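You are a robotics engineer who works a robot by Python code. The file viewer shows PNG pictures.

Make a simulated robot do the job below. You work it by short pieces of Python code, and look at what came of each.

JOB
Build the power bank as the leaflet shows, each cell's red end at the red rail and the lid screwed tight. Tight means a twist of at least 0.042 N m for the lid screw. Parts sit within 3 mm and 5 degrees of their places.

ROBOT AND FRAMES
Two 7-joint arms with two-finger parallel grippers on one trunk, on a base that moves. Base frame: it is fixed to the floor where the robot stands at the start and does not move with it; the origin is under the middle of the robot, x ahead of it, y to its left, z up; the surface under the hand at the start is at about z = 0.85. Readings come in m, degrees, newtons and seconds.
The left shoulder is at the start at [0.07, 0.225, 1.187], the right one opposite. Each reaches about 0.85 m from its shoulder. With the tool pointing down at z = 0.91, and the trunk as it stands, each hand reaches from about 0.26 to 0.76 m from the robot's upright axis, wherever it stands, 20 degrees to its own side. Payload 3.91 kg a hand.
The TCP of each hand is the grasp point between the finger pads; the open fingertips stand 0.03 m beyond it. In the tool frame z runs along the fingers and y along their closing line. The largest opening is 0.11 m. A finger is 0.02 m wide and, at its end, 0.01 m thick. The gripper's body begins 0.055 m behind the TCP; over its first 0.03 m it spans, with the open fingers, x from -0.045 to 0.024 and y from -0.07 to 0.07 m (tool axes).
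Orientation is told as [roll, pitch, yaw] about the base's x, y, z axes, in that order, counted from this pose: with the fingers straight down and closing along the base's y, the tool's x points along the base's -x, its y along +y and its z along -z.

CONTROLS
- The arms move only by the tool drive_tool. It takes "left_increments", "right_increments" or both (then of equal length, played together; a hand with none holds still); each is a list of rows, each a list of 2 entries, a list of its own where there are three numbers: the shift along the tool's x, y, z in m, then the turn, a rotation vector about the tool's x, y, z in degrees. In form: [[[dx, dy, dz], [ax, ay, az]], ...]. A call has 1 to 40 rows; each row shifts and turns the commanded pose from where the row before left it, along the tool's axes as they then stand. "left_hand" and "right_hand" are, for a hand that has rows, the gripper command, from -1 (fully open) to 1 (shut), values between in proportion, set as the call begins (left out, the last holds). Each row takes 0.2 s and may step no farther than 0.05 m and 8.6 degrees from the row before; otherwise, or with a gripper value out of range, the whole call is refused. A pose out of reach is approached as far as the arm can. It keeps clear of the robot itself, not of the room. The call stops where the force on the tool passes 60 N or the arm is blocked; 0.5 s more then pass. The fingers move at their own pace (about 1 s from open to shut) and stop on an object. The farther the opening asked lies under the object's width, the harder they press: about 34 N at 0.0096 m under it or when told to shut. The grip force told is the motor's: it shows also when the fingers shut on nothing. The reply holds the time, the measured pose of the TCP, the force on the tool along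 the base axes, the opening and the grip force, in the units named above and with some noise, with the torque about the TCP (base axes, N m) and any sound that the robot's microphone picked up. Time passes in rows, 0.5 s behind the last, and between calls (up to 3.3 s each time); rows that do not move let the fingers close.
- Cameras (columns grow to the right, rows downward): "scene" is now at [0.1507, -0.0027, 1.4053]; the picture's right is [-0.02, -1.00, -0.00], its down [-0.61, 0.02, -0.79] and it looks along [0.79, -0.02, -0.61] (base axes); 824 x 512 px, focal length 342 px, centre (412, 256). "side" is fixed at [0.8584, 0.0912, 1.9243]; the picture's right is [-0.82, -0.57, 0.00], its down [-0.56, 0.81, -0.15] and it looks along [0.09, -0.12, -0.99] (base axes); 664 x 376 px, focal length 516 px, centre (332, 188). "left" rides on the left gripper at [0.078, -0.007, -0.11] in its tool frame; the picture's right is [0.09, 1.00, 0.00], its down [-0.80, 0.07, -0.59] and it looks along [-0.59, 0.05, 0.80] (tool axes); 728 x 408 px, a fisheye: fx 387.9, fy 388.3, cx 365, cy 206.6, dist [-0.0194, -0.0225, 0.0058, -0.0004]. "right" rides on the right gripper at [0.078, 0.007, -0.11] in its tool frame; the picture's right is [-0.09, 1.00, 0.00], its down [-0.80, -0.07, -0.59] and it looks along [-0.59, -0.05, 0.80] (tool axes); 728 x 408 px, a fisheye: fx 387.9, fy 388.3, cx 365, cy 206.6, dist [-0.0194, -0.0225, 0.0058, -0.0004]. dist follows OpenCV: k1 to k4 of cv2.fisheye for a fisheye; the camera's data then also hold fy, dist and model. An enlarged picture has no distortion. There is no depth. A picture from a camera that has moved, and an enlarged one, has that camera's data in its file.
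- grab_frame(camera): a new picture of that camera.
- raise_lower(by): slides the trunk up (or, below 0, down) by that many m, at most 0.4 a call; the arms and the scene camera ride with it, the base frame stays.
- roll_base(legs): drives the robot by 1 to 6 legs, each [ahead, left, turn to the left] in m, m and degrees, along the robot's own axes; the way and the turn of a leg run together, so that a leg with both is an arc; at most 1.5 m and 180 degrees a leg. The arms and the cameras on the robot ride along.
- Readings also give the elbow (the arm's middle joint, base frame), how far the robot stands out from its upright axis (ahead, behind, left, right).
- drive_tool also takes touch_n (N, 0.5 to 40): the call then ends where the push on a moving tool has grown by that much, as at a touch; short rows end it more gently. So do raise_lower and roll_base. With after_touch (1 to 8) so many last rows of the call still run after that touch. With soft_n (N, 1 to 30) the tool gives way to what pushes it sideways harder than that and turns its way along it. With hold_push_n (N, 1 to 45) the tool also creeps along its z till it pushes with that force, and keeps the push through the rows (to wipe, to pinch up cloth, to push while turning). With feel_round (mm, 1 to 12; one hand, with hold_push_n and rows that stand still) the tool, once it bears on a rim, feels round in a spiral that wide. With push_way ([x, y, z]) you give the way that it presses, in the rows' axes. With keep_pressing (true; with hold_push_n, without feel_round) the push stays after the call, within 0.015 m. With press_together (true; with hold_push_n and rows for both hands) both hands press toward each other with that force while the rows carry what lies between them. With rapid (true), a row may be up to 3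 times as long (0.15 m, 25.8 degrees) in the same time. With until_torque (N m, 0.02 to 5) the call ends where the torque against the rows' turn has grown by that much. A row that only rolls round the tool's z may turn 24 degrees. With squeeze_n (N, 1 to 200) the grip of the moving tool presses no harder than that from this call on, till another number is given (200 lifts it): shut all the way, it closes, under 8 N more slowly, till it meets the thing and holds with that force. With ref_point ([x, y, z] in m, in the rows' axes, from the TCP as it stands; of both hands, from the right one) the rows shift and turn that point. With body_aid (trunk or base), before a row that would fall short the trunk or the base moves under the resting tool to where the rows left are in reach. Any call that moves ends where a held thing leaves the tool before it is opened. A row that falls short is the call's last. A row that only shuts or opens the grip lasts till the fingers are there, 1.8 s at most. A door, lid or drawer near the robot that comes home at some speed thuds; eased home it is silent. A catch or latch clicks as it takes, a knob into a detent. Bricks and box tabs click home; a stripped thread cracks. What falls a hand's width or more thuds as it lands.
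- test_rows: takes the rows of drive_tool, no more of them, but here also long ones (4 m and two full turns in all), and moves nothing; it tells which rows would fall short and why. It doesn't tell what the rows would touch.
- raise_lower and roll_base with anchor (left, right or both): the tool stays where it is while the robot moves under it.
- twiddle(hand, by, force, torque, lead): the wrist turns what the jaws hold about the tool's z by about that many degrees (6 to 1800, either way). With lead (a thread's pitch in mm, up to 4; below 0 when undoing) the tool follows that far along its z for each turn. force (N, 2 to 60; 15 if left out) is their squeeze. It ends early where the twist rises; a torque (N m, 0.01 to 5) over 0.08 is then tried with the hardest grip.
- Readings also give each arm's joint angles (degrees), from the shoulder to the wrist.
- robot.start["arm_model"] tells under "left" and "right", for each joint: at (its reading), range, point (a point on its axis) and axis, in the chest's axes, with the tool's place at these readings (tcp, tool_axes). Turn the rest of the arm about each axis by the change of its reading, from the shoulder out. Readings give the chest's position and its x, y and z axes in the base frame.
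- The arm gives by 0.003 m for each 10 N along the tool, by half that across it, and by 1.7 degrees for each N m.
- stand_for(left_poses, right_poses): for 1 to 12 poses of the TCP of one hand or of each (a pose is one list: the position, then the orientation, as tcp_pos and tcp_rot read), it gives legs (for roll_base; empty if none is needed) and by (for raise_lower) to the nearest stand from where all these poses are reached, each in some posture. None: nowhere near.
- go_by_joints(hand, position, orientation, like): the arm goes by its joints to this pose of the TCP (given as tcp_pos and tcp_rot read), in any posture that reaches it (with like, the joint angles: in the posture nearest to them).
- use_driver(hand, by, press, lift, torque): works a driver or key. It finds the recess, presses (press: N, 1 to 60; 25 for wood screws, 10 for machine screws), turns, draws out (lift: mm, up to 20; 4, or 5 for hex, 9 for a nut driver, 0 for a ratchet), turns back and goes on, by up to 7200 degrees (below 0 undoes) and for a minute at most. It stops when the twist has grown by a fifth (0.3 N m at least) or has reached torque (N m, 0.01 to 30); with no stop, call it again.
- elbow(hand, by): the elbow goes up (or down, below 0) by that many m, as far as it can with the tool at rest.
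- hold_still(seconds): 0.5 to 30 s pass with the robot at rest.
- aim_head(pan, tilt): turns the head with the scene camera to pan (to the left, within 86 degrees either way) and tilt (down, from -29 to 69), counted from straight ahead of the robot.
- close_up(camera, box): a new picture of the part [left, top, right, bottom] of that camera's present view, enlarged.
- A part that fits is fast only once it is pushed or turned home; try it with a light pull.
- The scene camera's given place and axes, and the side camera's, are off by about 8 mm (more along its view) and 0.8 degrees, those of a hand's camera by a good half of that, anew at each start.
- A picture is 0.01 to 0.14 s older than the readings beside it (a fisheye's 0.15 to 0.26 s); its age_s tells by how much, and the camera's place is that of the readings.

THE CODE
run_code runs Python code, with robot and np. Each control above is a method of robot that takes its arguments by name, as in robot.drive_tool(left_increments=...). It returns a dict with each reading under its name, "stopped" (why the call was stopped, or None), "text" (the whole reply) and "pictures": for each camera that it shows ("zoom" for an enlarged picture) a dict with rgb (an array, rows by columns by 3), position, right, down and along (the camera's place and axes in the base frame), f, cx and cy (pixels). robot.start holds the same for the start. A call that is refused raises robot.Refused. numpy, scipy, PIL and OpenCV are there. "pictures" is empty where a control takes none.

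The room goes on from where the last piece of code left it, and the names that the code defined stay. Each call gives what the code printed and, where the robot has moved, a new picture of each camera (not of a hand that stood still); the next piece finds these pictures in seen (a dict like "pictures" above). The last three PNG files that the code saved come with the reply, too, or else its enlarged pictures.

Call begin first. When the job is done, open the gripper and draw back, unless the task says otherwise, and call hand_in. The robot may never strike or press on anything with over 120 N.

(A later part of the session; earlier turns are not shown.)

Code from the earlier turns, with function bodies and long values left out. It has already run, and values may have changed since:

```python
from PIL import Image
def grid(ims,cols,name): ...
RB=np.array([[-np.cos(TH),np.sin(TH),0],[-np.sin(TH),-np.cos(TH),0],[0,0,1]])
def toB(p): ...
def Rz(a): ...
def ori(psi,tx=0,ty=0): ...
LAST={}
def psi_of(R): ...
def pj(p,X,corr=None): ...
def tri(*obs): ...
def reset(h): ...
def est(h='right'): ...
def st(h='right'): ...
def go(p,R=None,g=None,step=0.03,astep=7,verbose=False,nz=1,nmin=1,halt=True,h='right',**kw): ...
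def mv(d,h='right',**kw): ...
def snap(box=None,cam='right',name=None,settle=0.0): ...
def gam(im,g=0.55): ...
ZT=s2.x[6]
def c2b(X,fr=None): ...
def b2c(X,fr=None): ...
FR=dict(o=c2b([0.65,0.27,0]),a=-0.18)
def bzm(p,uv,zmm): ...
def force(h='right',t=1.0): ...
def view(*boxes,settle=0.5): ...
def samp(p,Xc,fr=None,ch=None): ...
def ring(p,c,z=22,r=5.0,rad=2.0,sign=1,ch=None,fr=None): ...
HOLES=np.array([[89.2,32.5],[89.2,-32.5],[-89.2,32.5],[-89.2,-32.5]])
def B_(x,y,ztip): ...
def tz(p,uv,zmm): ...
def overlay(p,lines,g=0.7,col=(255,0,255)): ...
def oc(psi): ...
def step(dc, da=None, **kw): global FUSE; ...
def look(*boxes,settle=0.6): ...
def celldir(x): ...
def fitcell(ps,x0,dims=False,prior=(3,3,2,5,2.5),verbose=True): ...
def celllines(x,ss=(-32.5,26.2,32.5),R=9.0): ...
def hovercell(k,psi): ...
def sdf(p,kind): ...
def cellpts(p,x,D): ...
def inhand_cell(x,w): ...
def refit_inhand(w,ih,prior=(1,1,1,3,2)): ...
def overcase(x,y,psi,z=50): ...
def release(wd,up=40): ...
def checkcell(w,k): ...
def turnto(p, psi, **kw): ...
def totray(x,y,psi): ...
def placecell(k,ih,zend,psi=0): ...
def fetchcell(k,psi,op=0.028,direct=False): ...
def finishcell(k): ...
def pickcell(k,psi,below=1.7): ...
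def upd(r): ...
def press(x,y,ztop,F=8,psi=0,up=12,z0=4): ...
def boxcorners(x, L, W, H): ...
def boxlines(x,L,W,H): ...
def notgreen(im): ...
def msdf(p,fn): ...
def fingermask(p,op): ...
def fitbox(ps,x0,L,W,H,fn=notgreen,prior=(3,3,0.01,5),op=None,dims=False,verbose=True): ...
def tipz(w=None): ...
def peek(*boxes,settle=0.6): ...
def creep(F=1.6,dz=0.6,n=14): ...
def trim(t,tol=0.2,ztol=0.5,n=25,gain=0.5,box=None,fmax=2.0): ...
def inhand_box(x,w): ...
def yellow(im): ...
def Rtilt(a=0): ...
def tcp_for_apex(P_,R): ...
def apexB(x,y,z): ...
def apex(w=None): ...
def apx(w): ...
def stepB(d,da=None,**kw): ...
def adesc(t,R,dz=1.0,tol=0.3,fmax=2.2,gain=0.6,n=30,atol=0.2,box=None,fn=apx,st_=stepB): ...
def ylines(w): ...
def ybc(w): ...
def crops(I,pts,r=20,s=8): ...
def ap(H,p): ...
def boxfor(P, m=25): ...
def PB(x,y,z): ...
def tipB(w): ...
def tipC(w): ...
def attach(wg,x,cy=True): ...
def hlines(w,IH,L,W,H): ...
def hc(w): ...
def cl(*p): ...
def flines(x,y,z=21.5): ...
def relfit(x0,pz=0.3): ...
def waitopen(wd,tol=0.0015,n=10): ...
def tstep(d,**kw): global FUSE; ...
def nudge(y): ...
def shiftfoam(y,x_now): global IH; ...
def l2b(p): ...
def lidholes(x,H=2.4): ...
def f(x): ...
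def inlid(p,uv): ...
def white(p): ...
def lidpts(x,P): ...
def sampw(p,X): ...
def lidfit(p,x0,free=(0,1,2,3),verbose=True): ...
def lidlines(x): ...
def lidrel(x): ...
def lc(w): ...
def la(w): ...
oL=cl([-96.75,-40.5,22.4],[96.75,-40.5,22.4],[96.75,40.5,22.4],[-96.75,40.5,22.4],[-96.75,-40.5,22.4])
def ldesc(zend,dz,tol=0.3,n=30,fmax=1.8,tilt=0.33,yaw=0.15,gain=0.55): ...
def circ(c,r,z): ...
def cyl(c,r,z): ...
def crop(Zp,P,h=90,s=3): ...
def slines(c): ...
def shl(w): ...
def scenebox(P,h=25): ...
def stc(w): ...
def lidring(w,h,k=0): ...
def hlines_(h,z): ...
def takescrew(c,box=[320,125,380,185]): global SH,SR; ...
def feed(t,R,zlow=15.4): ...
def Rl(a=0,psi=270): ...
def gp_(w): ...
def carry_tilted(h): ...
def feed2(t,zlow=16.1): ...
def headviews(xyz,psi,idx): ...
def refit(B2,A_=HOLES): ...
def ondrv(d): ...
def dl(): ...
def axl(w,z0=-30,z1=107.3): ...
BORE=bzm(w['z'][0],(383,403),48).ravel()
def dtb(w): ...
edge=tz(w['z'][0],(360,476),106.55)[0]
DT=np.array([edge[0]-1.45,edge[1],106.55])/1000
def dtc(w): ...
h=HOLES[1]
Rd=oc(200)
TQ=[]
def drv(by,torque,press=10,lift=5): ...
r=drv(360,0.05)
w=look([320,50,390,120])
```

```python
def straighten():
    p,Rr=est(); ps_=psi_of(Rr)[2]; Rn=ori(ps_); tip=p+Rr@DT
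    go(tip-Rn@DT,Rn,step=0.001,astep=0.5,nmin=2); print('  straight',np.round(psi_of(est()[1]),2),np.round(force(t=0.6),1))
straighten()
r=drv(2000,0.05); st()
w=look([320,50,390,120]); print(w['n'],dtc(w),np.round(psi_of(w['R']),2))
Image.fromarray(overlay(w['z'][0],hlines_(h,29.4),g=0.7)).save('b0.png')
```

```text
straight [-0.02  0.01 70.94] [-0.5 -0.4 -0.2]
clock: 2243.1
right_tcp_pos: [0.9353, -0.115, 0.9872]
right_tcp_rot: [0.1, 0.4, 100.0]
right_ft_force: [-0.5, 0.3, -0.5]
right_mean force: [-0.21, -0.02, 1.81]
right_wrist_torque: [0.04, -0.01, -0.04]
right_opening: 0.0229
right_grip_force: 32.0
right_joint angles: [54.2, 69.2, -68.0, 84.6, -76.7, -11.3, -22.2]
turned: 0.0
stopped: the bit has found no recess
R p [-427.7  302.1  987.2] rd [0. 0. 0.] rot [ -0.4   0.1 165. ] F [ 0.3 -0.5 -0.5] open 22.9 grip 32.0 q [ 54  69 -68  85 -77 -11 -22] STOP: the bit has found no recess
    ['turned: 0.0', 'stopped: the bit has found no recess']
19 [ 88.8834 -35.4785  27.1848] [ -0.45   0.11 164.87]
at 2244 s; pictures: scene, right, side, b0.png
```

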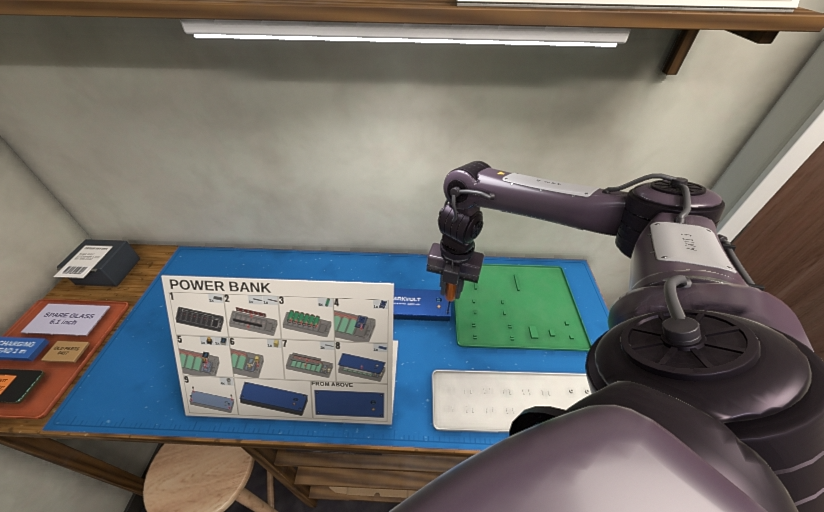

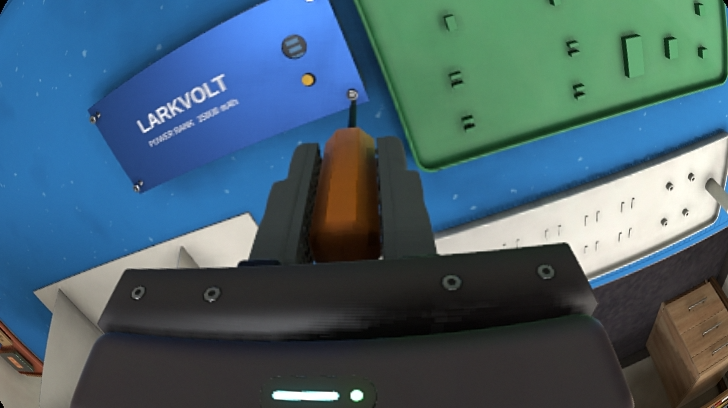

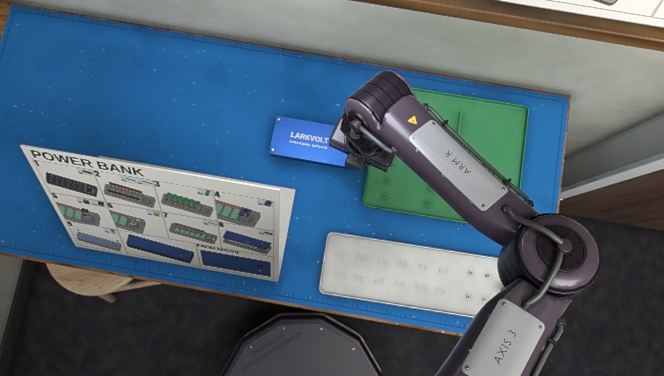

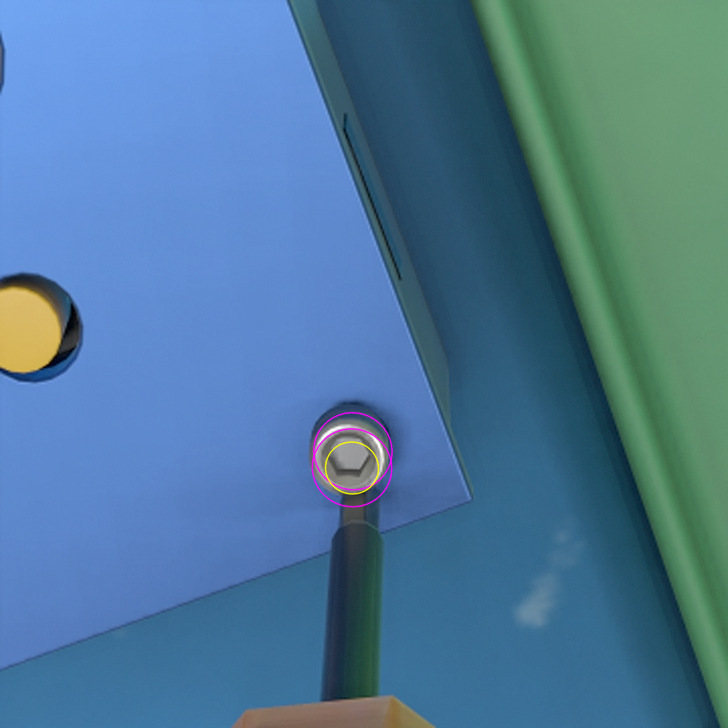

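```python
step([0,-0.5,0]); mv([0,0,14],step=0.003)
def headfit(p,h,z,rad=3.0):
    # outer edge of the dark socket chamfer against the bright rim
    r_=ring(p,h,z,r=2.25,rad=rad,sign=-1); return r_
def survey(zs,psi=None):
    w=look(*[boxfor(c2b([*HOLES[i],30]),24) for i in range(4)]); ims=[]
    for i in range(4):
        r_=headfit(w['z'][i],HOLES[i],zs[i]); print(i,None if r_ is None else (np.round(r_[0],2),round(r_[1],1)))
        ims.append(overlay(crop(w['z'][i],c2b([*HOLES[i],30]),h=120,s=1.5),hlines_(HOLES[i],zs[i]),g=0.7))
    return w,ims
go(c2b([0,-62,48])-oc(180)@DT,oc(180)); 
ZS=[32.6,31.9,32.6,32.6]
w,ims=survey(ZS); print(w['n']); grid(ims,4,'b1.png')
```

```text
0 None
1 (array([ 89.15, -31.1 ]), np.float64(35.0))
2 None
3 (array([-89.  , -32.25]), np.float64(27.0))
21
at 2248 s; pictures: scene, right, side, b1.png
```

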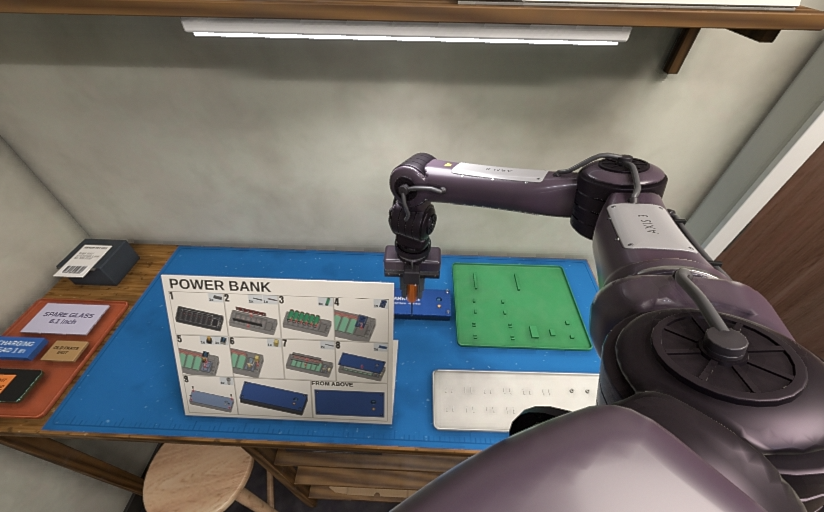

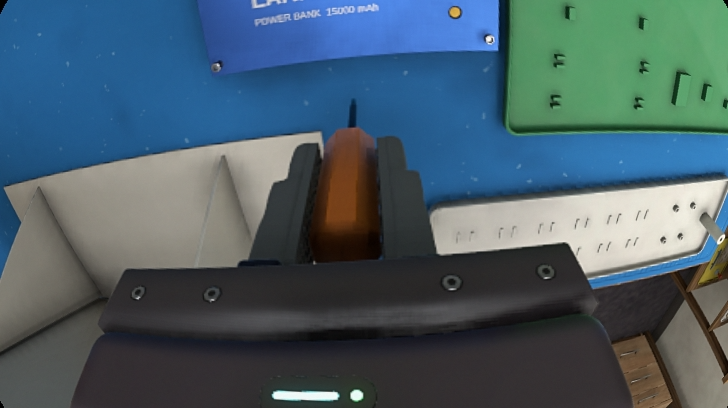

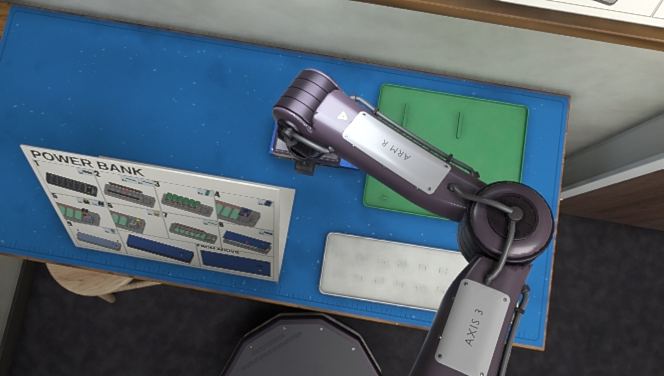

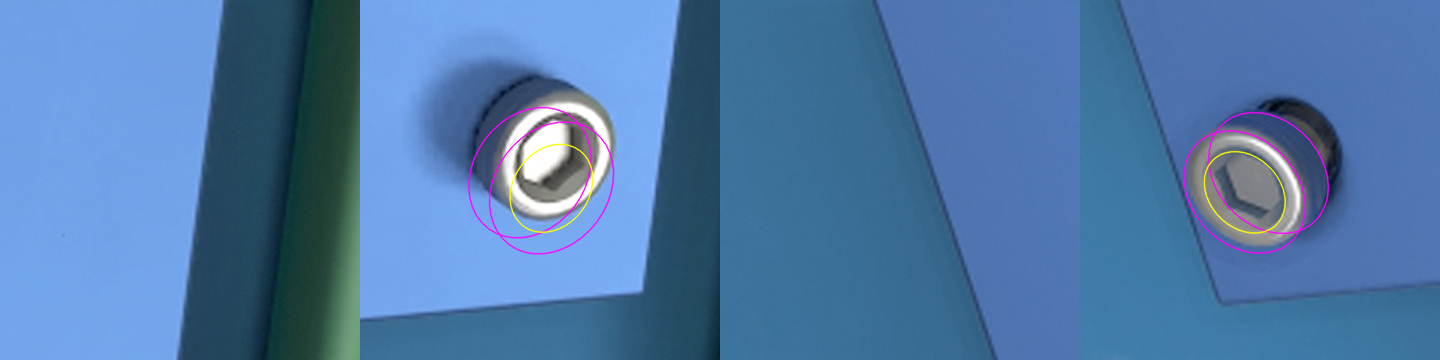

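```python
def headview(h,z,psi,up=16,back=6):
    Rv=oc(psi); go(c2b([h[0],h[1],z+up])-Rv@DT+Rv@[-back/1000,0,0],Rv); w=look(boxfor(c2b([h[0],h[1],z]),24)); return w
def headtri(h,z,psis=(270,180,90),show_=True,name='b0.png'):
    ws=[headview(h,z,p_) for p_ in psis]; ob=[]
    for w in ws:
        r_=headfit(w['z'][0],h,z); ob.append((w['z'][0],pj(w['z'][0],c2b([*r_[0],z])[None])[0])); print('  ',w['n'],np.round(r_[0],2),round(r_[1],1))
    X,e=tri(*ob); c=b2c(X); print(' head',np.round(c,2),e)
    if show_: grid([overlay(crop(w['z'][0],X,h=120,s=2),hlines_(c[:2],c[2]),g=0.7) for w in ws],3,name)
    return c,ws
c,ws=headtri((89.2,-31.1),31.5,(180,90,260))
```

```text
14 [ 89.55 -30.9 ] 34.2
   25 [ 89.6 -31.3] 35.0
   27 [ 89.2  -31.25] 35.0
 head [ 89.43 -31.25  30.72] [0.12 0.08 0.09]
at 2259 s; pictures: scene, right, side, b0.png
```

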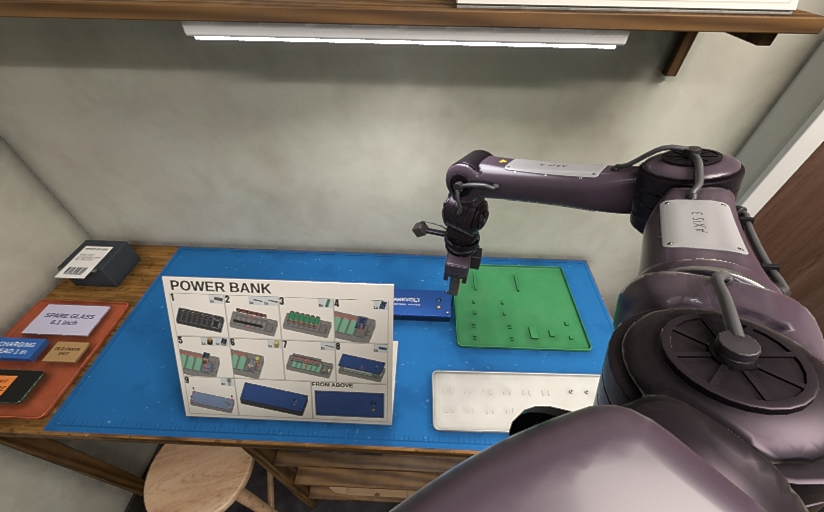

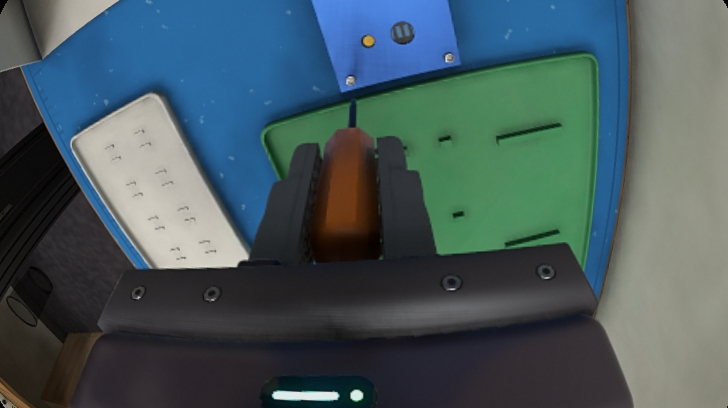

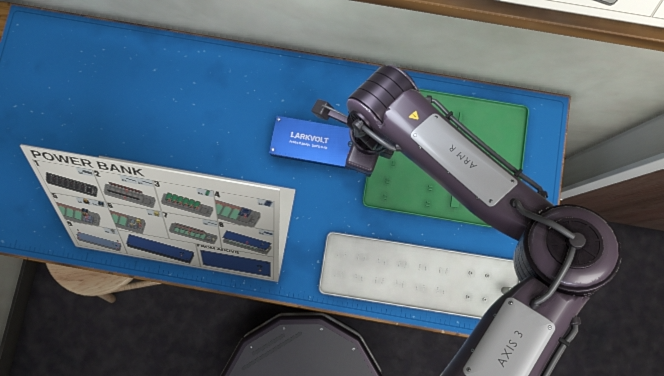

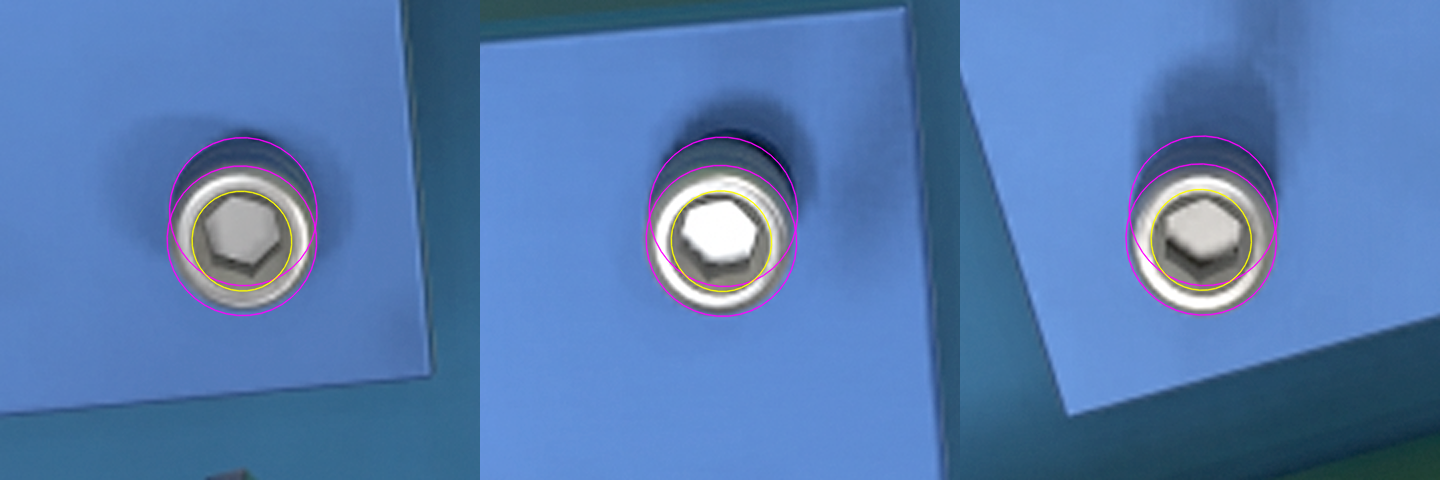

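```python
def aim(c,psi=200,up=5.0):
    Rd=oc(psi); go(c2b([c[0],c[1],c[2]+12])-Rd@DT,Rd)
    return adesc([c[0],c[1],c[2]+up],Rd,dz=6,tol=0.45,fn=dtc,st_=step,box=[320,50,390,120],atol=0.35,gain=0.5,n=14)
w=aim(c)
r=drv(1500,0.05); st()
w=look([320,50,390,120]); print(w['n'],dtc(w),np.round(psi_of(w['R']),2))
Image.fromarray(overlay(w['z'][0],hlines_(c[:2],29.4),g=0.7)).save('b1.png')
```

```text
[ 89.36 -32.17  42.23] [ 0.   -0.02 -0.45] [-0.   0.2 -1.1] 11
   [ 88.8  -31.79  43.25] [ 0.04  0.   -0.06] [ 0.4  0.7 -0.3] 11
   [ 89.38 -30.64  43.22] [ 0.06  0.   -0.02] [-0.9  0.5  0.2] 11
   [ 89.79 -31.96  43.15] [ 0.07  0.01 -0.  ] [ 0.7 -0.1 -0.1] 11
   [ 89.7  -31.96  43.15] [ 0.07  0.01 -0.01] [-0.5 -0.3 -0.4] 11
   [ 89.75 -31.94  43.17] [ 0.07 -0.   -0.  ] [ 0.5 -0.5 -0.7] 11
   [ 89.3  -30.76  43.2 ] [ 0.07 -0.01 -0.  ] [-0.  -0.1 -0.3] 11
   [ 89.35 -30.75  43.14] [ 0.07 -0.01 -0.01] [-0.9 -0.2 -0.3] 11
   [ 90.08 -31.49  43.11] [ 0.09 -0.   -0.  ] [ 1.1 -0.5 -0.7] 11
   [ 89.64 -31.33  43.06] [ 0.09 -0.01 -0.01] [-0.3  0.7 -1. ] 11
   [ 88.93 -31.75  37.55] [ 0.1  -0.01  0.01] [ 0.   0.3 -0.4] 11
   [ 88.98 -31.77  37.59] [ 0.09 -0.02  0.01] [-0.5  0.  -0.3] 11
   [ 89.67 -31.52  37.54] [ 0.09 -0.01  0.01] [-0.2 -0.4 -0.6] 11
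   [ 89.2  -30.4   35.62] [ 0.08 -0.02  0.  ] [-1.1  0.1  0.4] 11
clock: 2334.3
right_tcp_pos: [0.9344, -0.1186, 0.9918]
right_tcp_rot: [-0.4, 0.9, -59.2]
right_ft_force: [0.6, -0.4, -3.2]
right_wrist_torque: [0.0, -0.08, -0.01]
right_opening: 0.0229
right_grip_force: 32.2
right_joint angles: [46.9, 67.0, -55.5, 82.1, -82.3, -14.2, 134.5]
turned: 862.0
R p [-425.4  304.9  991.8] rd [0. 0. 0.] rot [-0.9  -0.4   5.81] F [-0.4  0.6 -3.2] open 22.9 grip 32.2 q [ 47  67 -56  82 -82 -14 134]
    ['turned: 862.0']
18 [ 92.4607 -31.0448  33.188 ] [-0.84 -0.43  5.68]
at 2335 s; pictures: scene, right, side, b1.png
```

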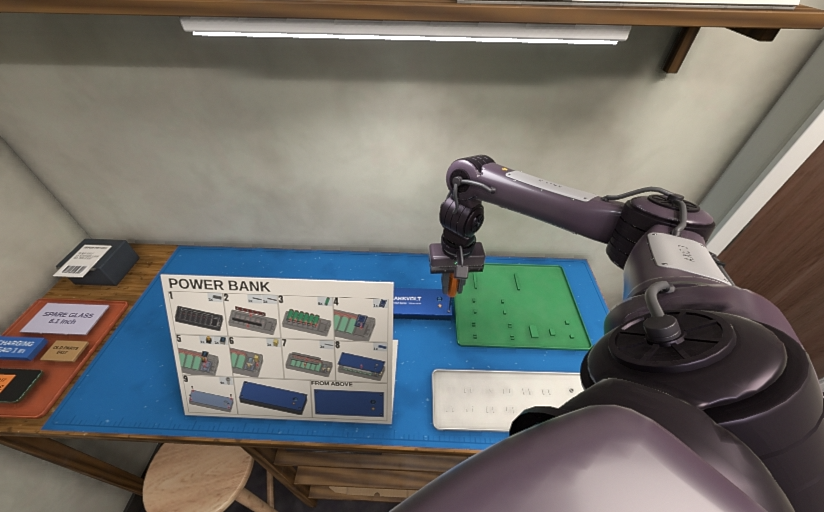

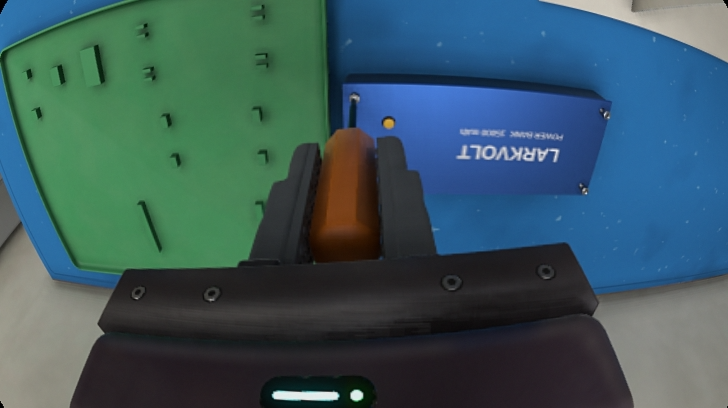

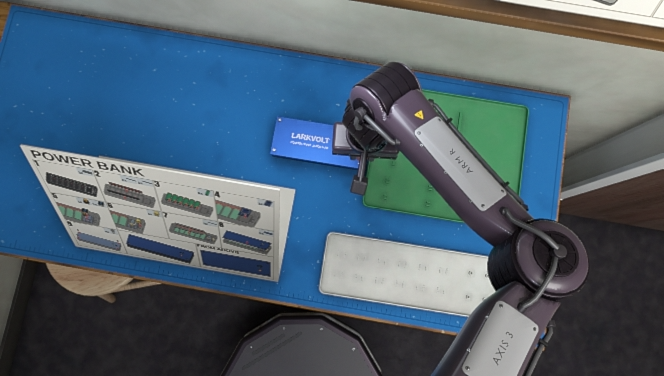

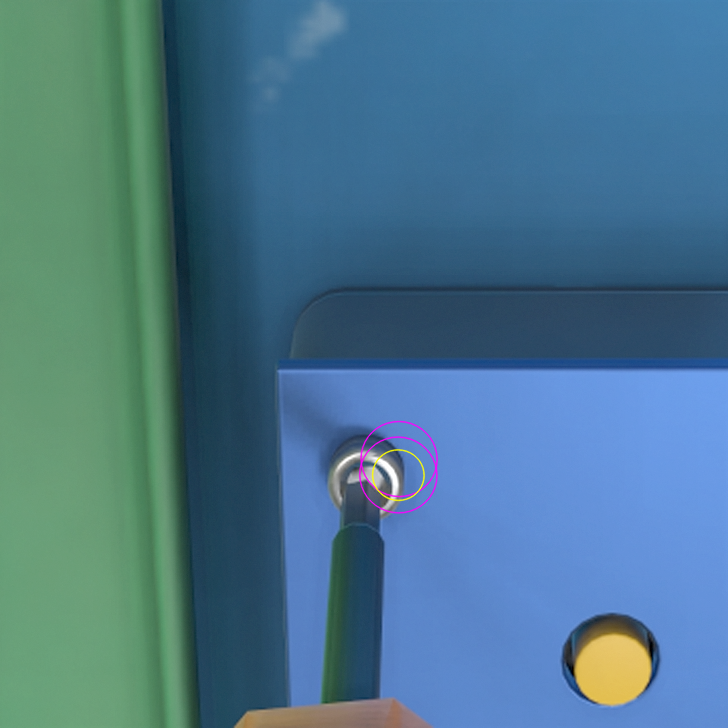

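```python
r=upd(robot.hold_still(seconds=1.5)); print(r['right_mean force'],r['right_wrist_torque'])
zc=snap(scenebox(c2b([75,-32,20]),28),'scene')
w=look([300,30,420,150],[380,40,640,300]); print(dtc(w))
grid([gam(zc['rgb'],0.7),overlay(w['z'][1],[oL,cl([-96.75,-40.5,0],[96.75,-40.5,0])],g=0.7)],2,'b0.png')
```

```text
[-0.05, 0.1, -0.37] [0.02, -0.02, -0.01]
[ 91.9343 -31.2412  32.6703]
at 2337 s; pictures: scene, side, b0.png
```

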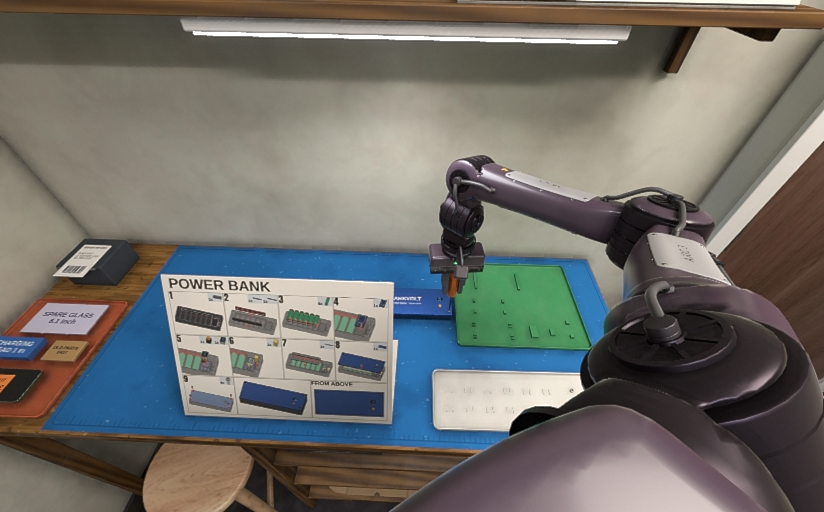

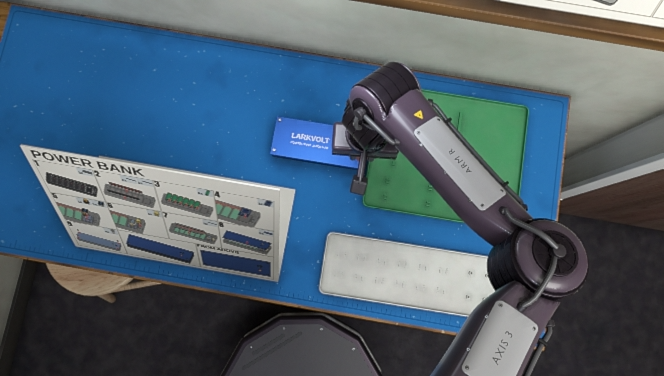

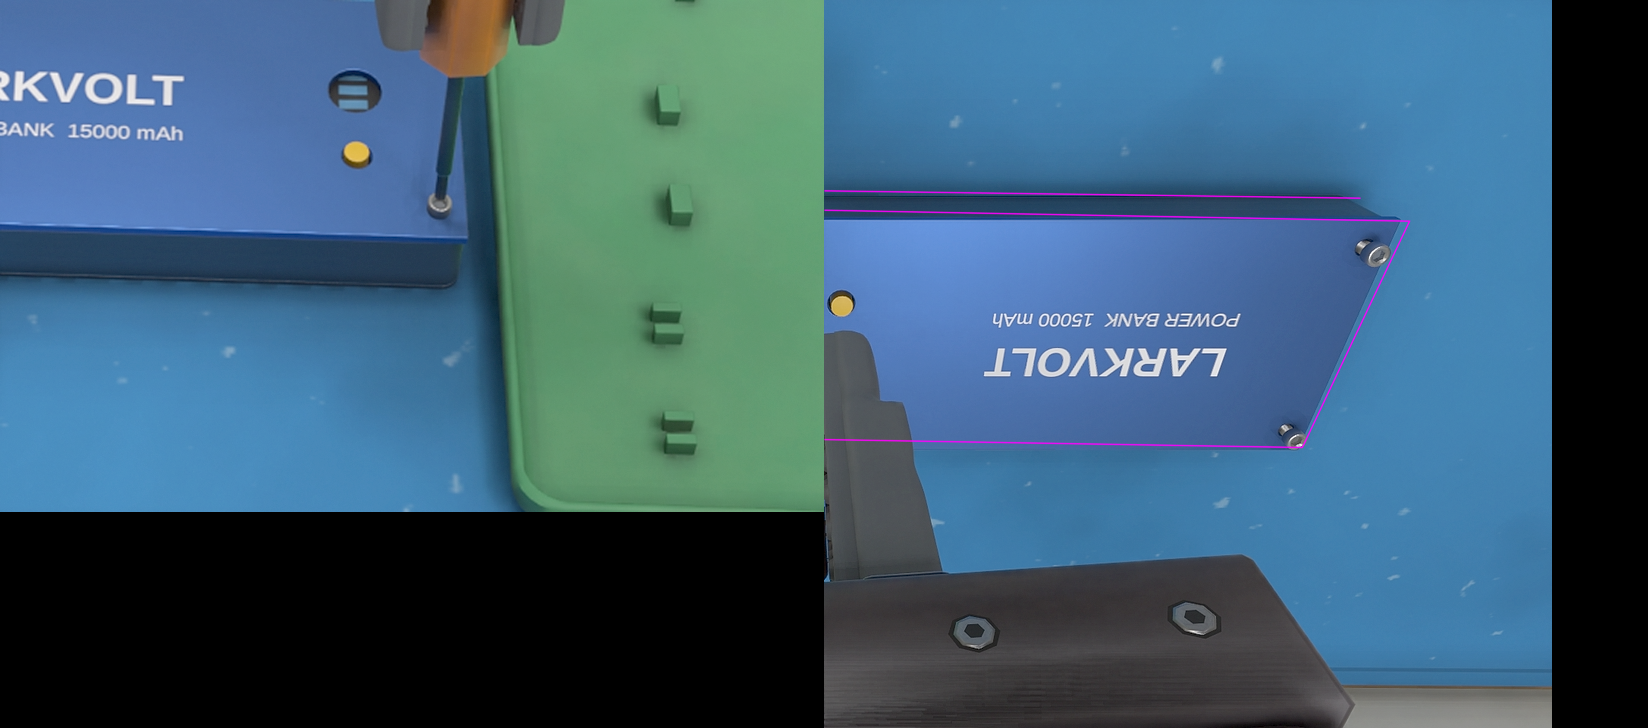

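```python
mv([0,0,12],step=0.003)
c,ws=headtri((92.1,-30.5),29.6,(10,90,180,270),name='b1.png'); st()
```

```text
16 [ 92.3 -30.4] 29.6
   24 [ 92.15 -30.35] 35.0
   15 [ 92.15 -30.2 ] 34.5
   28 [ 92.   -30.45] 35.0
 head [ 92.15 -30.35  29.35] [0.15 0.08 0.07 0.13]
R p [-420.   306.3 1005. ] rd [1.1 1.3 0.2] rot [ -0.06  -0.11 -89.71] F [-0.1 -0.   0.1] open 22.9 grip 31.6 q [  69   72  -85   86  -75   -5 -126]
at 2351 s; pictures: scene, right, side, b1.png
```

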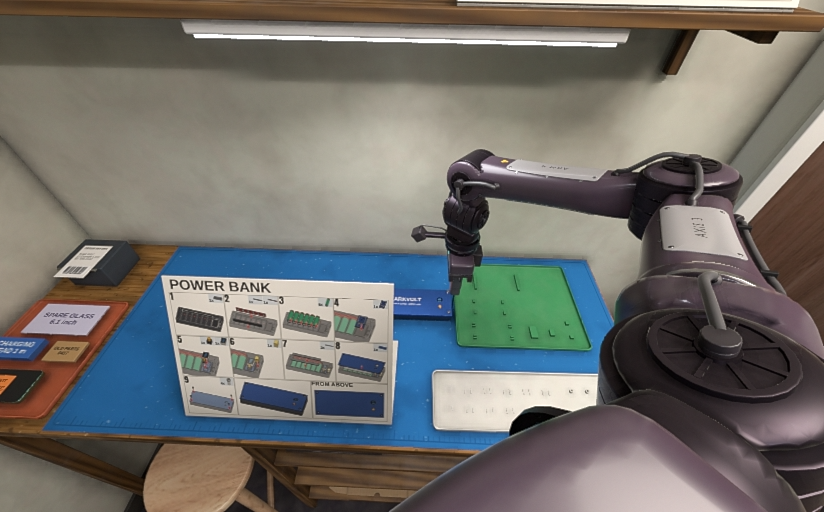

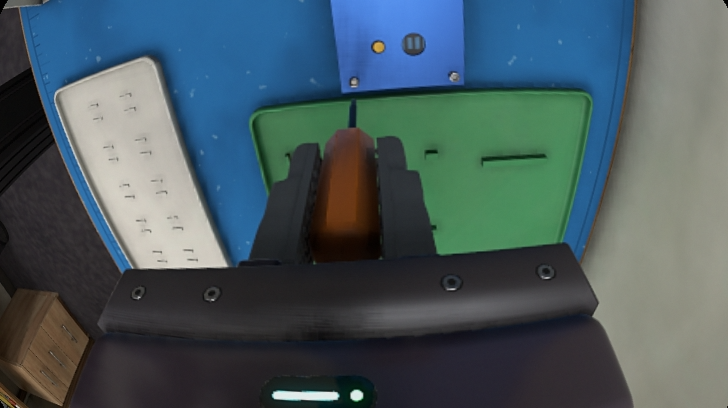

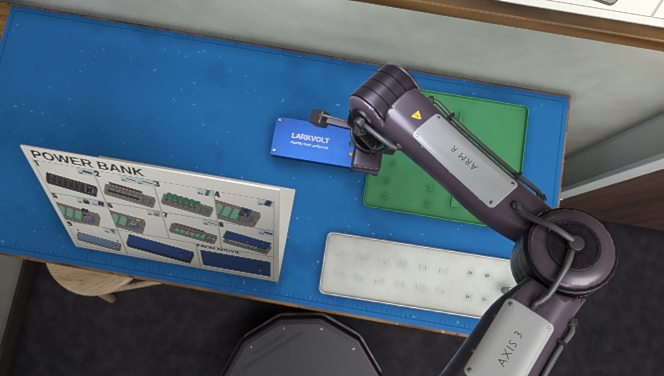

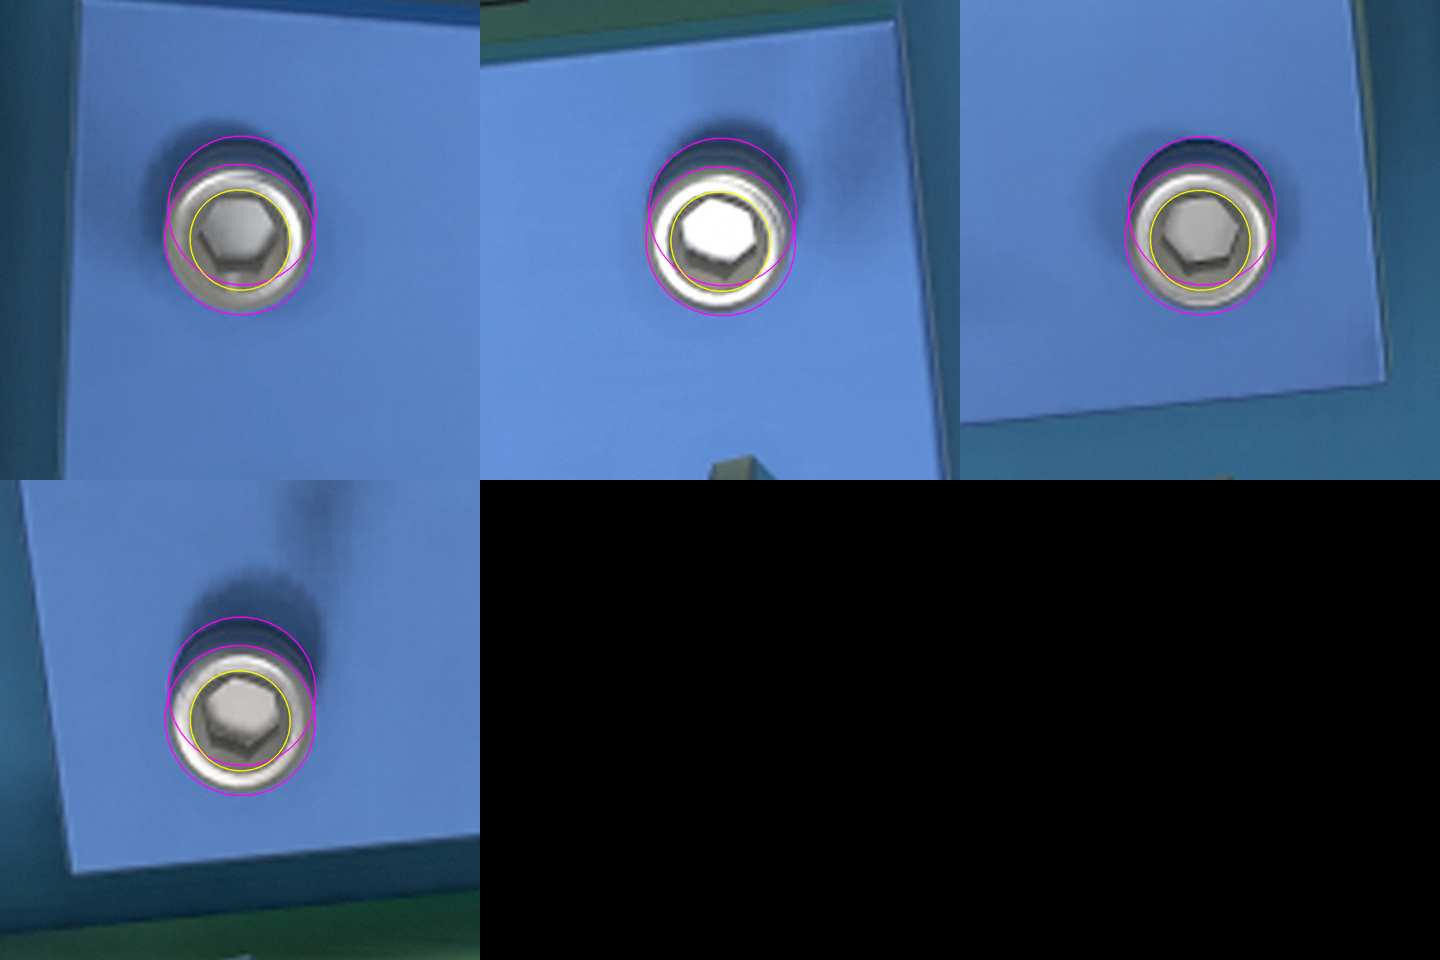

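```python
def hexpts(c,a,rr,z,n=7):
    V_=np.array([[np.cos(t),np.sin(t)] for t in np.radians(a+60*np.arange(7))])*rr/np.cos(np.pi/6)
    t=(np.arange(n)+1)/(n+1); P=np.concatenate([V_[i]*(1-t[:,None])+V_[i+1]*t[:,None] for i in range(6)])
    return np.c_[P+c[:2],np.full(len(P),z)]
def hexfit(p,c):
    best_=(-1,)
    for dz in (0.3,0.6,0.9):
      for dx in (-0.15,0,0.15):
        for dy in (-0.15,0,0.15):
            for a in np.arange(0,60,2.0):
                cc=np.array(c[:2])+[dx,dy]
                s_=np.sqrt(np.abs(samp(p,hexpts(cc,a,1.47,c[2]-dz)[None],None,None)-samp(p,hexpts(cc,a,1.67,c[2]-dz)[None],None,None))).mean()
                if s_>best_[0]: best_=(s_,a,cc,dz)
    return best_
ims=[]
for w in ws:
    b_=hexfit(w['z'][0],c); print(b_); P=hexpts(b_[2],b_[1],1.57,c[2]-b_[3])
    ims.append(overlay(crop(w['z'][0],c2b(c),h=60,s=3),[c2b(np.r_[P,P[:1]])],g=0.8))
w=look([320,50,390,120]); im=overlay(crop(w['z'][0],w['tcp']+w['R']@DT,h=60,s=3),[np.array([w['tcp']+w['R']@(DT+[0.00145,yy,0]) for yy in(-0.002,0.002)]),np.array([w['tcp']+w['R']@(DT+[0,0,zz]) for zz in(0,-0.02)])],g=0.6)
grid(ims+[im],3,'b0.png')
```

```text
(np.float64(5.926142907853709), np.float64(4.0), array([ 92.2993, -30.3524]), 0.6)
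(np.float64(8.832915004942821), np.float64(2.0), array([ 92.1493, -30.2024]), 0.6)
(np.float64(6.179902365191922), np.float64(6.0), array([ 92.1493, -30.2024]), 0.3)
(np.float64(6.866525408911867), np.float64(6.0), array([ 92.2993, -30.3524]), 0.9)
at 2351 s; pictures: scene, side, b0.png
```

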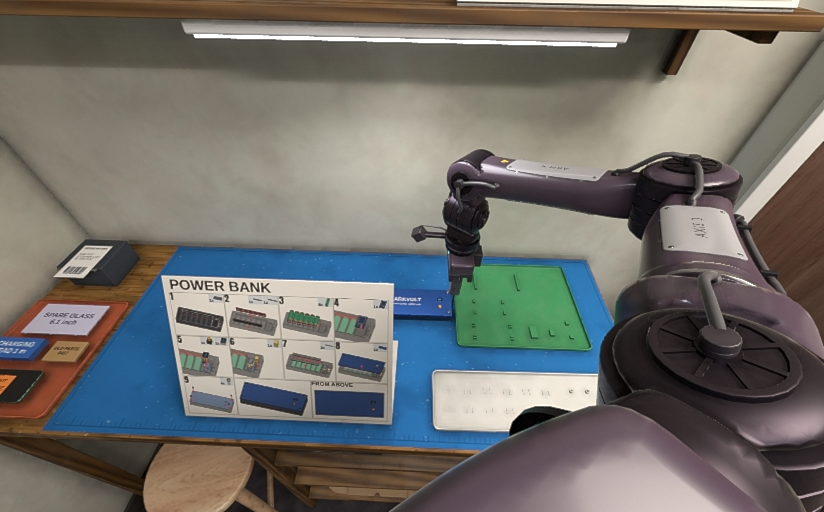

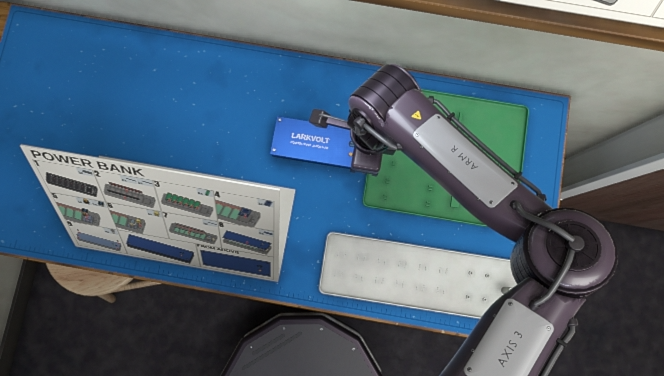

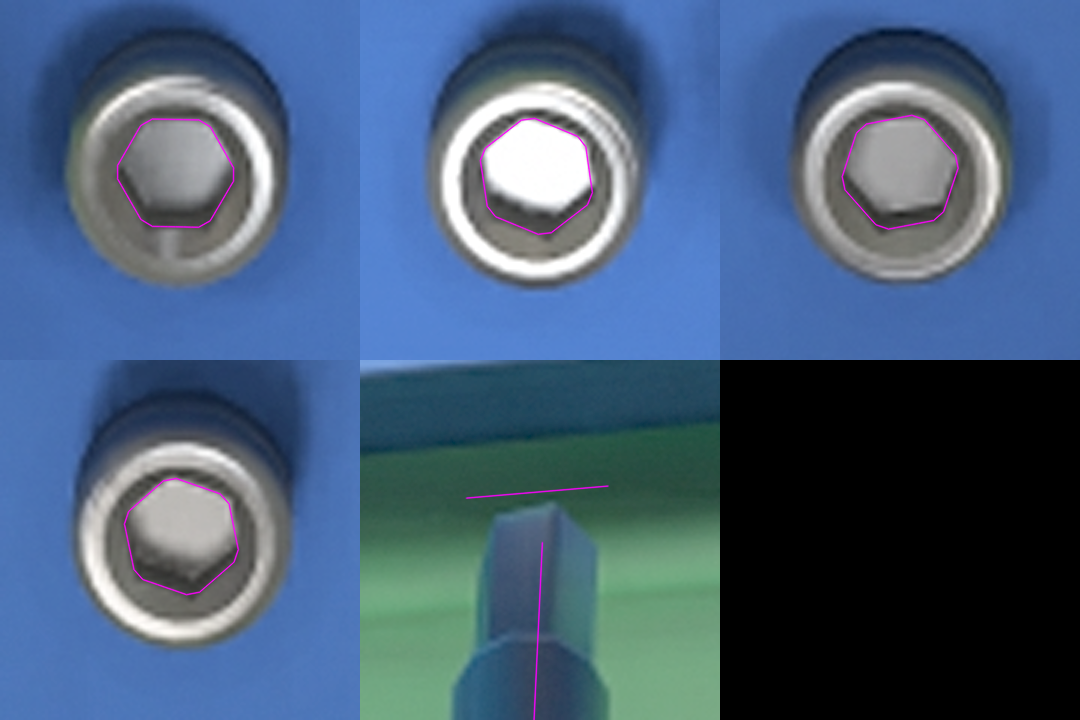

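```python
def tipcal():
    global DT
    go(PB(-450,240,50)-ori(240)@DT,ori(240)); go(PB(-450,240,5)-ori(240)@DT,ori(240),step=0.006,touch_n=3)
    for i in range(24):
        w=look([335,80,371,116],settle=0.8); c=dtb(w)
        if w['F'][2]>1.3: break
        step([0,0,-1.2 if c[2]>2.5 else -0.6])
    print(np.round(c,2),np.round(w['F'],1),w['n']); DT=DT+[0,0,c[2]/1000]
    mv([0,0,50],step=0.008); return w
w=tipcal(); print(DT)
go(PB(-380,300,50)-ori(240)@DT,ori(240)); w=view([335,80,371,116])
def bitl(w,DT): 
    th=np.radians(22.5+60*np.arange(7)); P=np.c_[1.732*np.cos(th),1.732*np.sin(th),0*th]/1000
    return [w['tcp']+(DT+P)@w['R'].T]
Image.fromarray(overlay(w['z'][0],bitl(w,DT),g=0.7)).save('b1.png')
```

```text
[-449.4   239.58    0.02] [0.7 0.4 2. ] 16
[-0.0014  0.      0.1066]
at 2368 s; pictures: scene, right, side, b1.png
```

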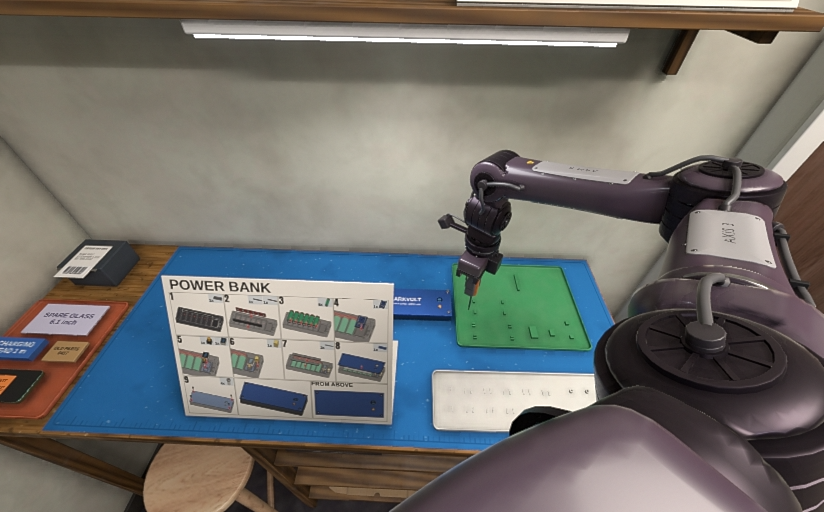

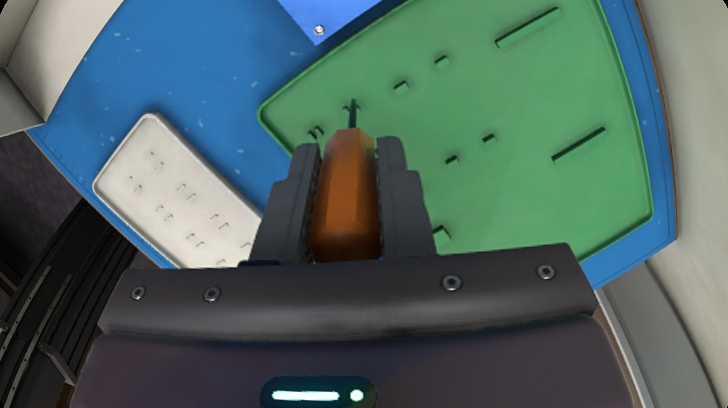

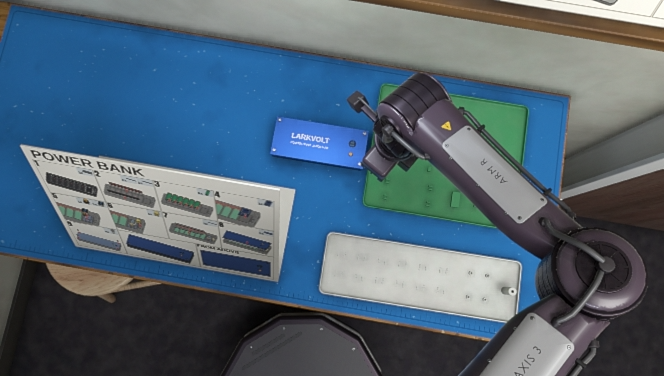

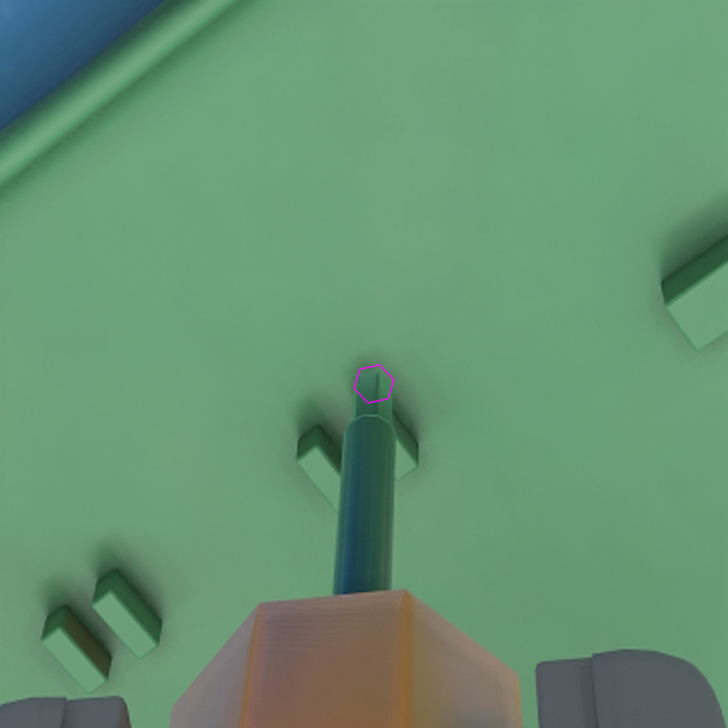

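```python
DT=np.array([-1.8,-0.05,106.56])/1000
def tq(n=20):
    T_=[];F_=[]
    for i in range(n):
        r=upd(robot.hold_still(seconds=0.5)); T_.append(RB.T@np.array(r['right_wrist_torque'])); F_.append(RB.T@np.array(r['right_mean force']))
    T_=np.array(T_);F_=np.mean(F_,0); Rr=est()[1]; Tm=T_.mean(0)-np.cross(Rr@DT,F_)
    return float(-Rr[:,2]@Tm),float(T_[:,2].std()/np.sqrt(n)),F_
def engage(c,psi,up=3.0,quiet=True):
    Rd=oc(psi); goto_yaw(c2b([c[0],c[1],c[2]+up]),psi)
    for i in range(40):
        w=look(settle=0.6); t=dtc(w); F=Rz(-FR['a'])@w['F']+[0,0,0.4]; e=np.array(c[:2])-t[:2]; dz=t[2]-c[2]
        if not quiet: print('  >',np.round(t,2),np.round(F,1),w['n'])
        if not w['ok'] or F[2]>2.0 or dz<-3.2: break
        d=np.zeros(3)
        if dz>-0.4:
            d[:2]=np.where(np.abs(e)>0.15,0.45*e,0); d[2]=-min(max(dz-0.3,0.7),2) if np.abs(e).max()<(0.7 if dz>1.5 else 0.4) else 0
        else:
            d[:2]=np.where(np.abs(F[:2])>1.5,0.3*np.sign(F[:2]),0); d[2]=-0.6
        step(d)
    print(' engage psi',round(psi,1),'tip',np.round(t,2),'depth',round(-dz,2),np.round(F,1),'steps',i); return t,-dz
def goto_yaw(P,psi):
    cur=psi_of(est()[1])[2]-FR['a']; cur=cur+360 if cur<-45 else cur
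    n=int(np.ceil(abs(psi-cur)/120)); tip0=est()[0]+est()[1]@DT
    if n>1:
        for k in range(1,n): Rk=oc(cur+(psi-cur)*k/n); go(tip0+(P-tip0)*k/n-Rk@DT,Rk,astep=8,nz=0)
    go(P-oc(psi)@DT,oc(psi),astep=8)
t0_=tq(20); print('free air',t0_)
go(c2b([c[0]*0+92.15,-30.35,45])-oc(237.5)@DT,oc(237.5))
cFR=np.array([92.17,-30.33,29.35])
t,d=engage(cFR,237.5,quiet=False)
w=look([320,50,390,120]); Image.fromarray(overlay(w['z'][0],hlines_(cFR[:2],cFR[2]),g=0.7)).save('b0.png')
```

```text
free air (9.760517244936772e-05, 0.006123724356957945, array([ 0.0134, -0.0719, -0.394 ]))
  > [ 91.86 -31.32  31.71] [-0.5  0.3  0.1] 24
  > [ 91.74 -31.23  31.76] [ 0.2 -0.1  0.3] 25
  > [ 91.26 -30.09  31.8 ] [-0.6 -0.3  0.6] 26
  > [ 91.37 -30.04  31.73] [-0.7  0.6  0.6] 25
  > [ 92.08 -29.82  31.69] [-0.2 -0.8 -0.7] 23
  > [ 92.55 -30.48  29.6 ] [0.3 0.3 0.9] 25
  > [ 92.08 -30.25  28.6 ] [-0.1 -0.   0.3] 23
  > [ 92.27 -30.24  28.64] [0.4 0.1 0.3] 24
  > [ 92.08 -30.09  27.63] [ 0.5 -0.4  0.4] 26
  > [ 92.07 -30.08  27.46] [ 0.1 -0.3  2.5] 26
 engage psi 237.5 tip [ 92.07 -30.08  27.46] depth 1.89 [ 0.1 -0.3  2.5] steps 9
at 2391 s; pictures: scene, right, side, b0.png
```

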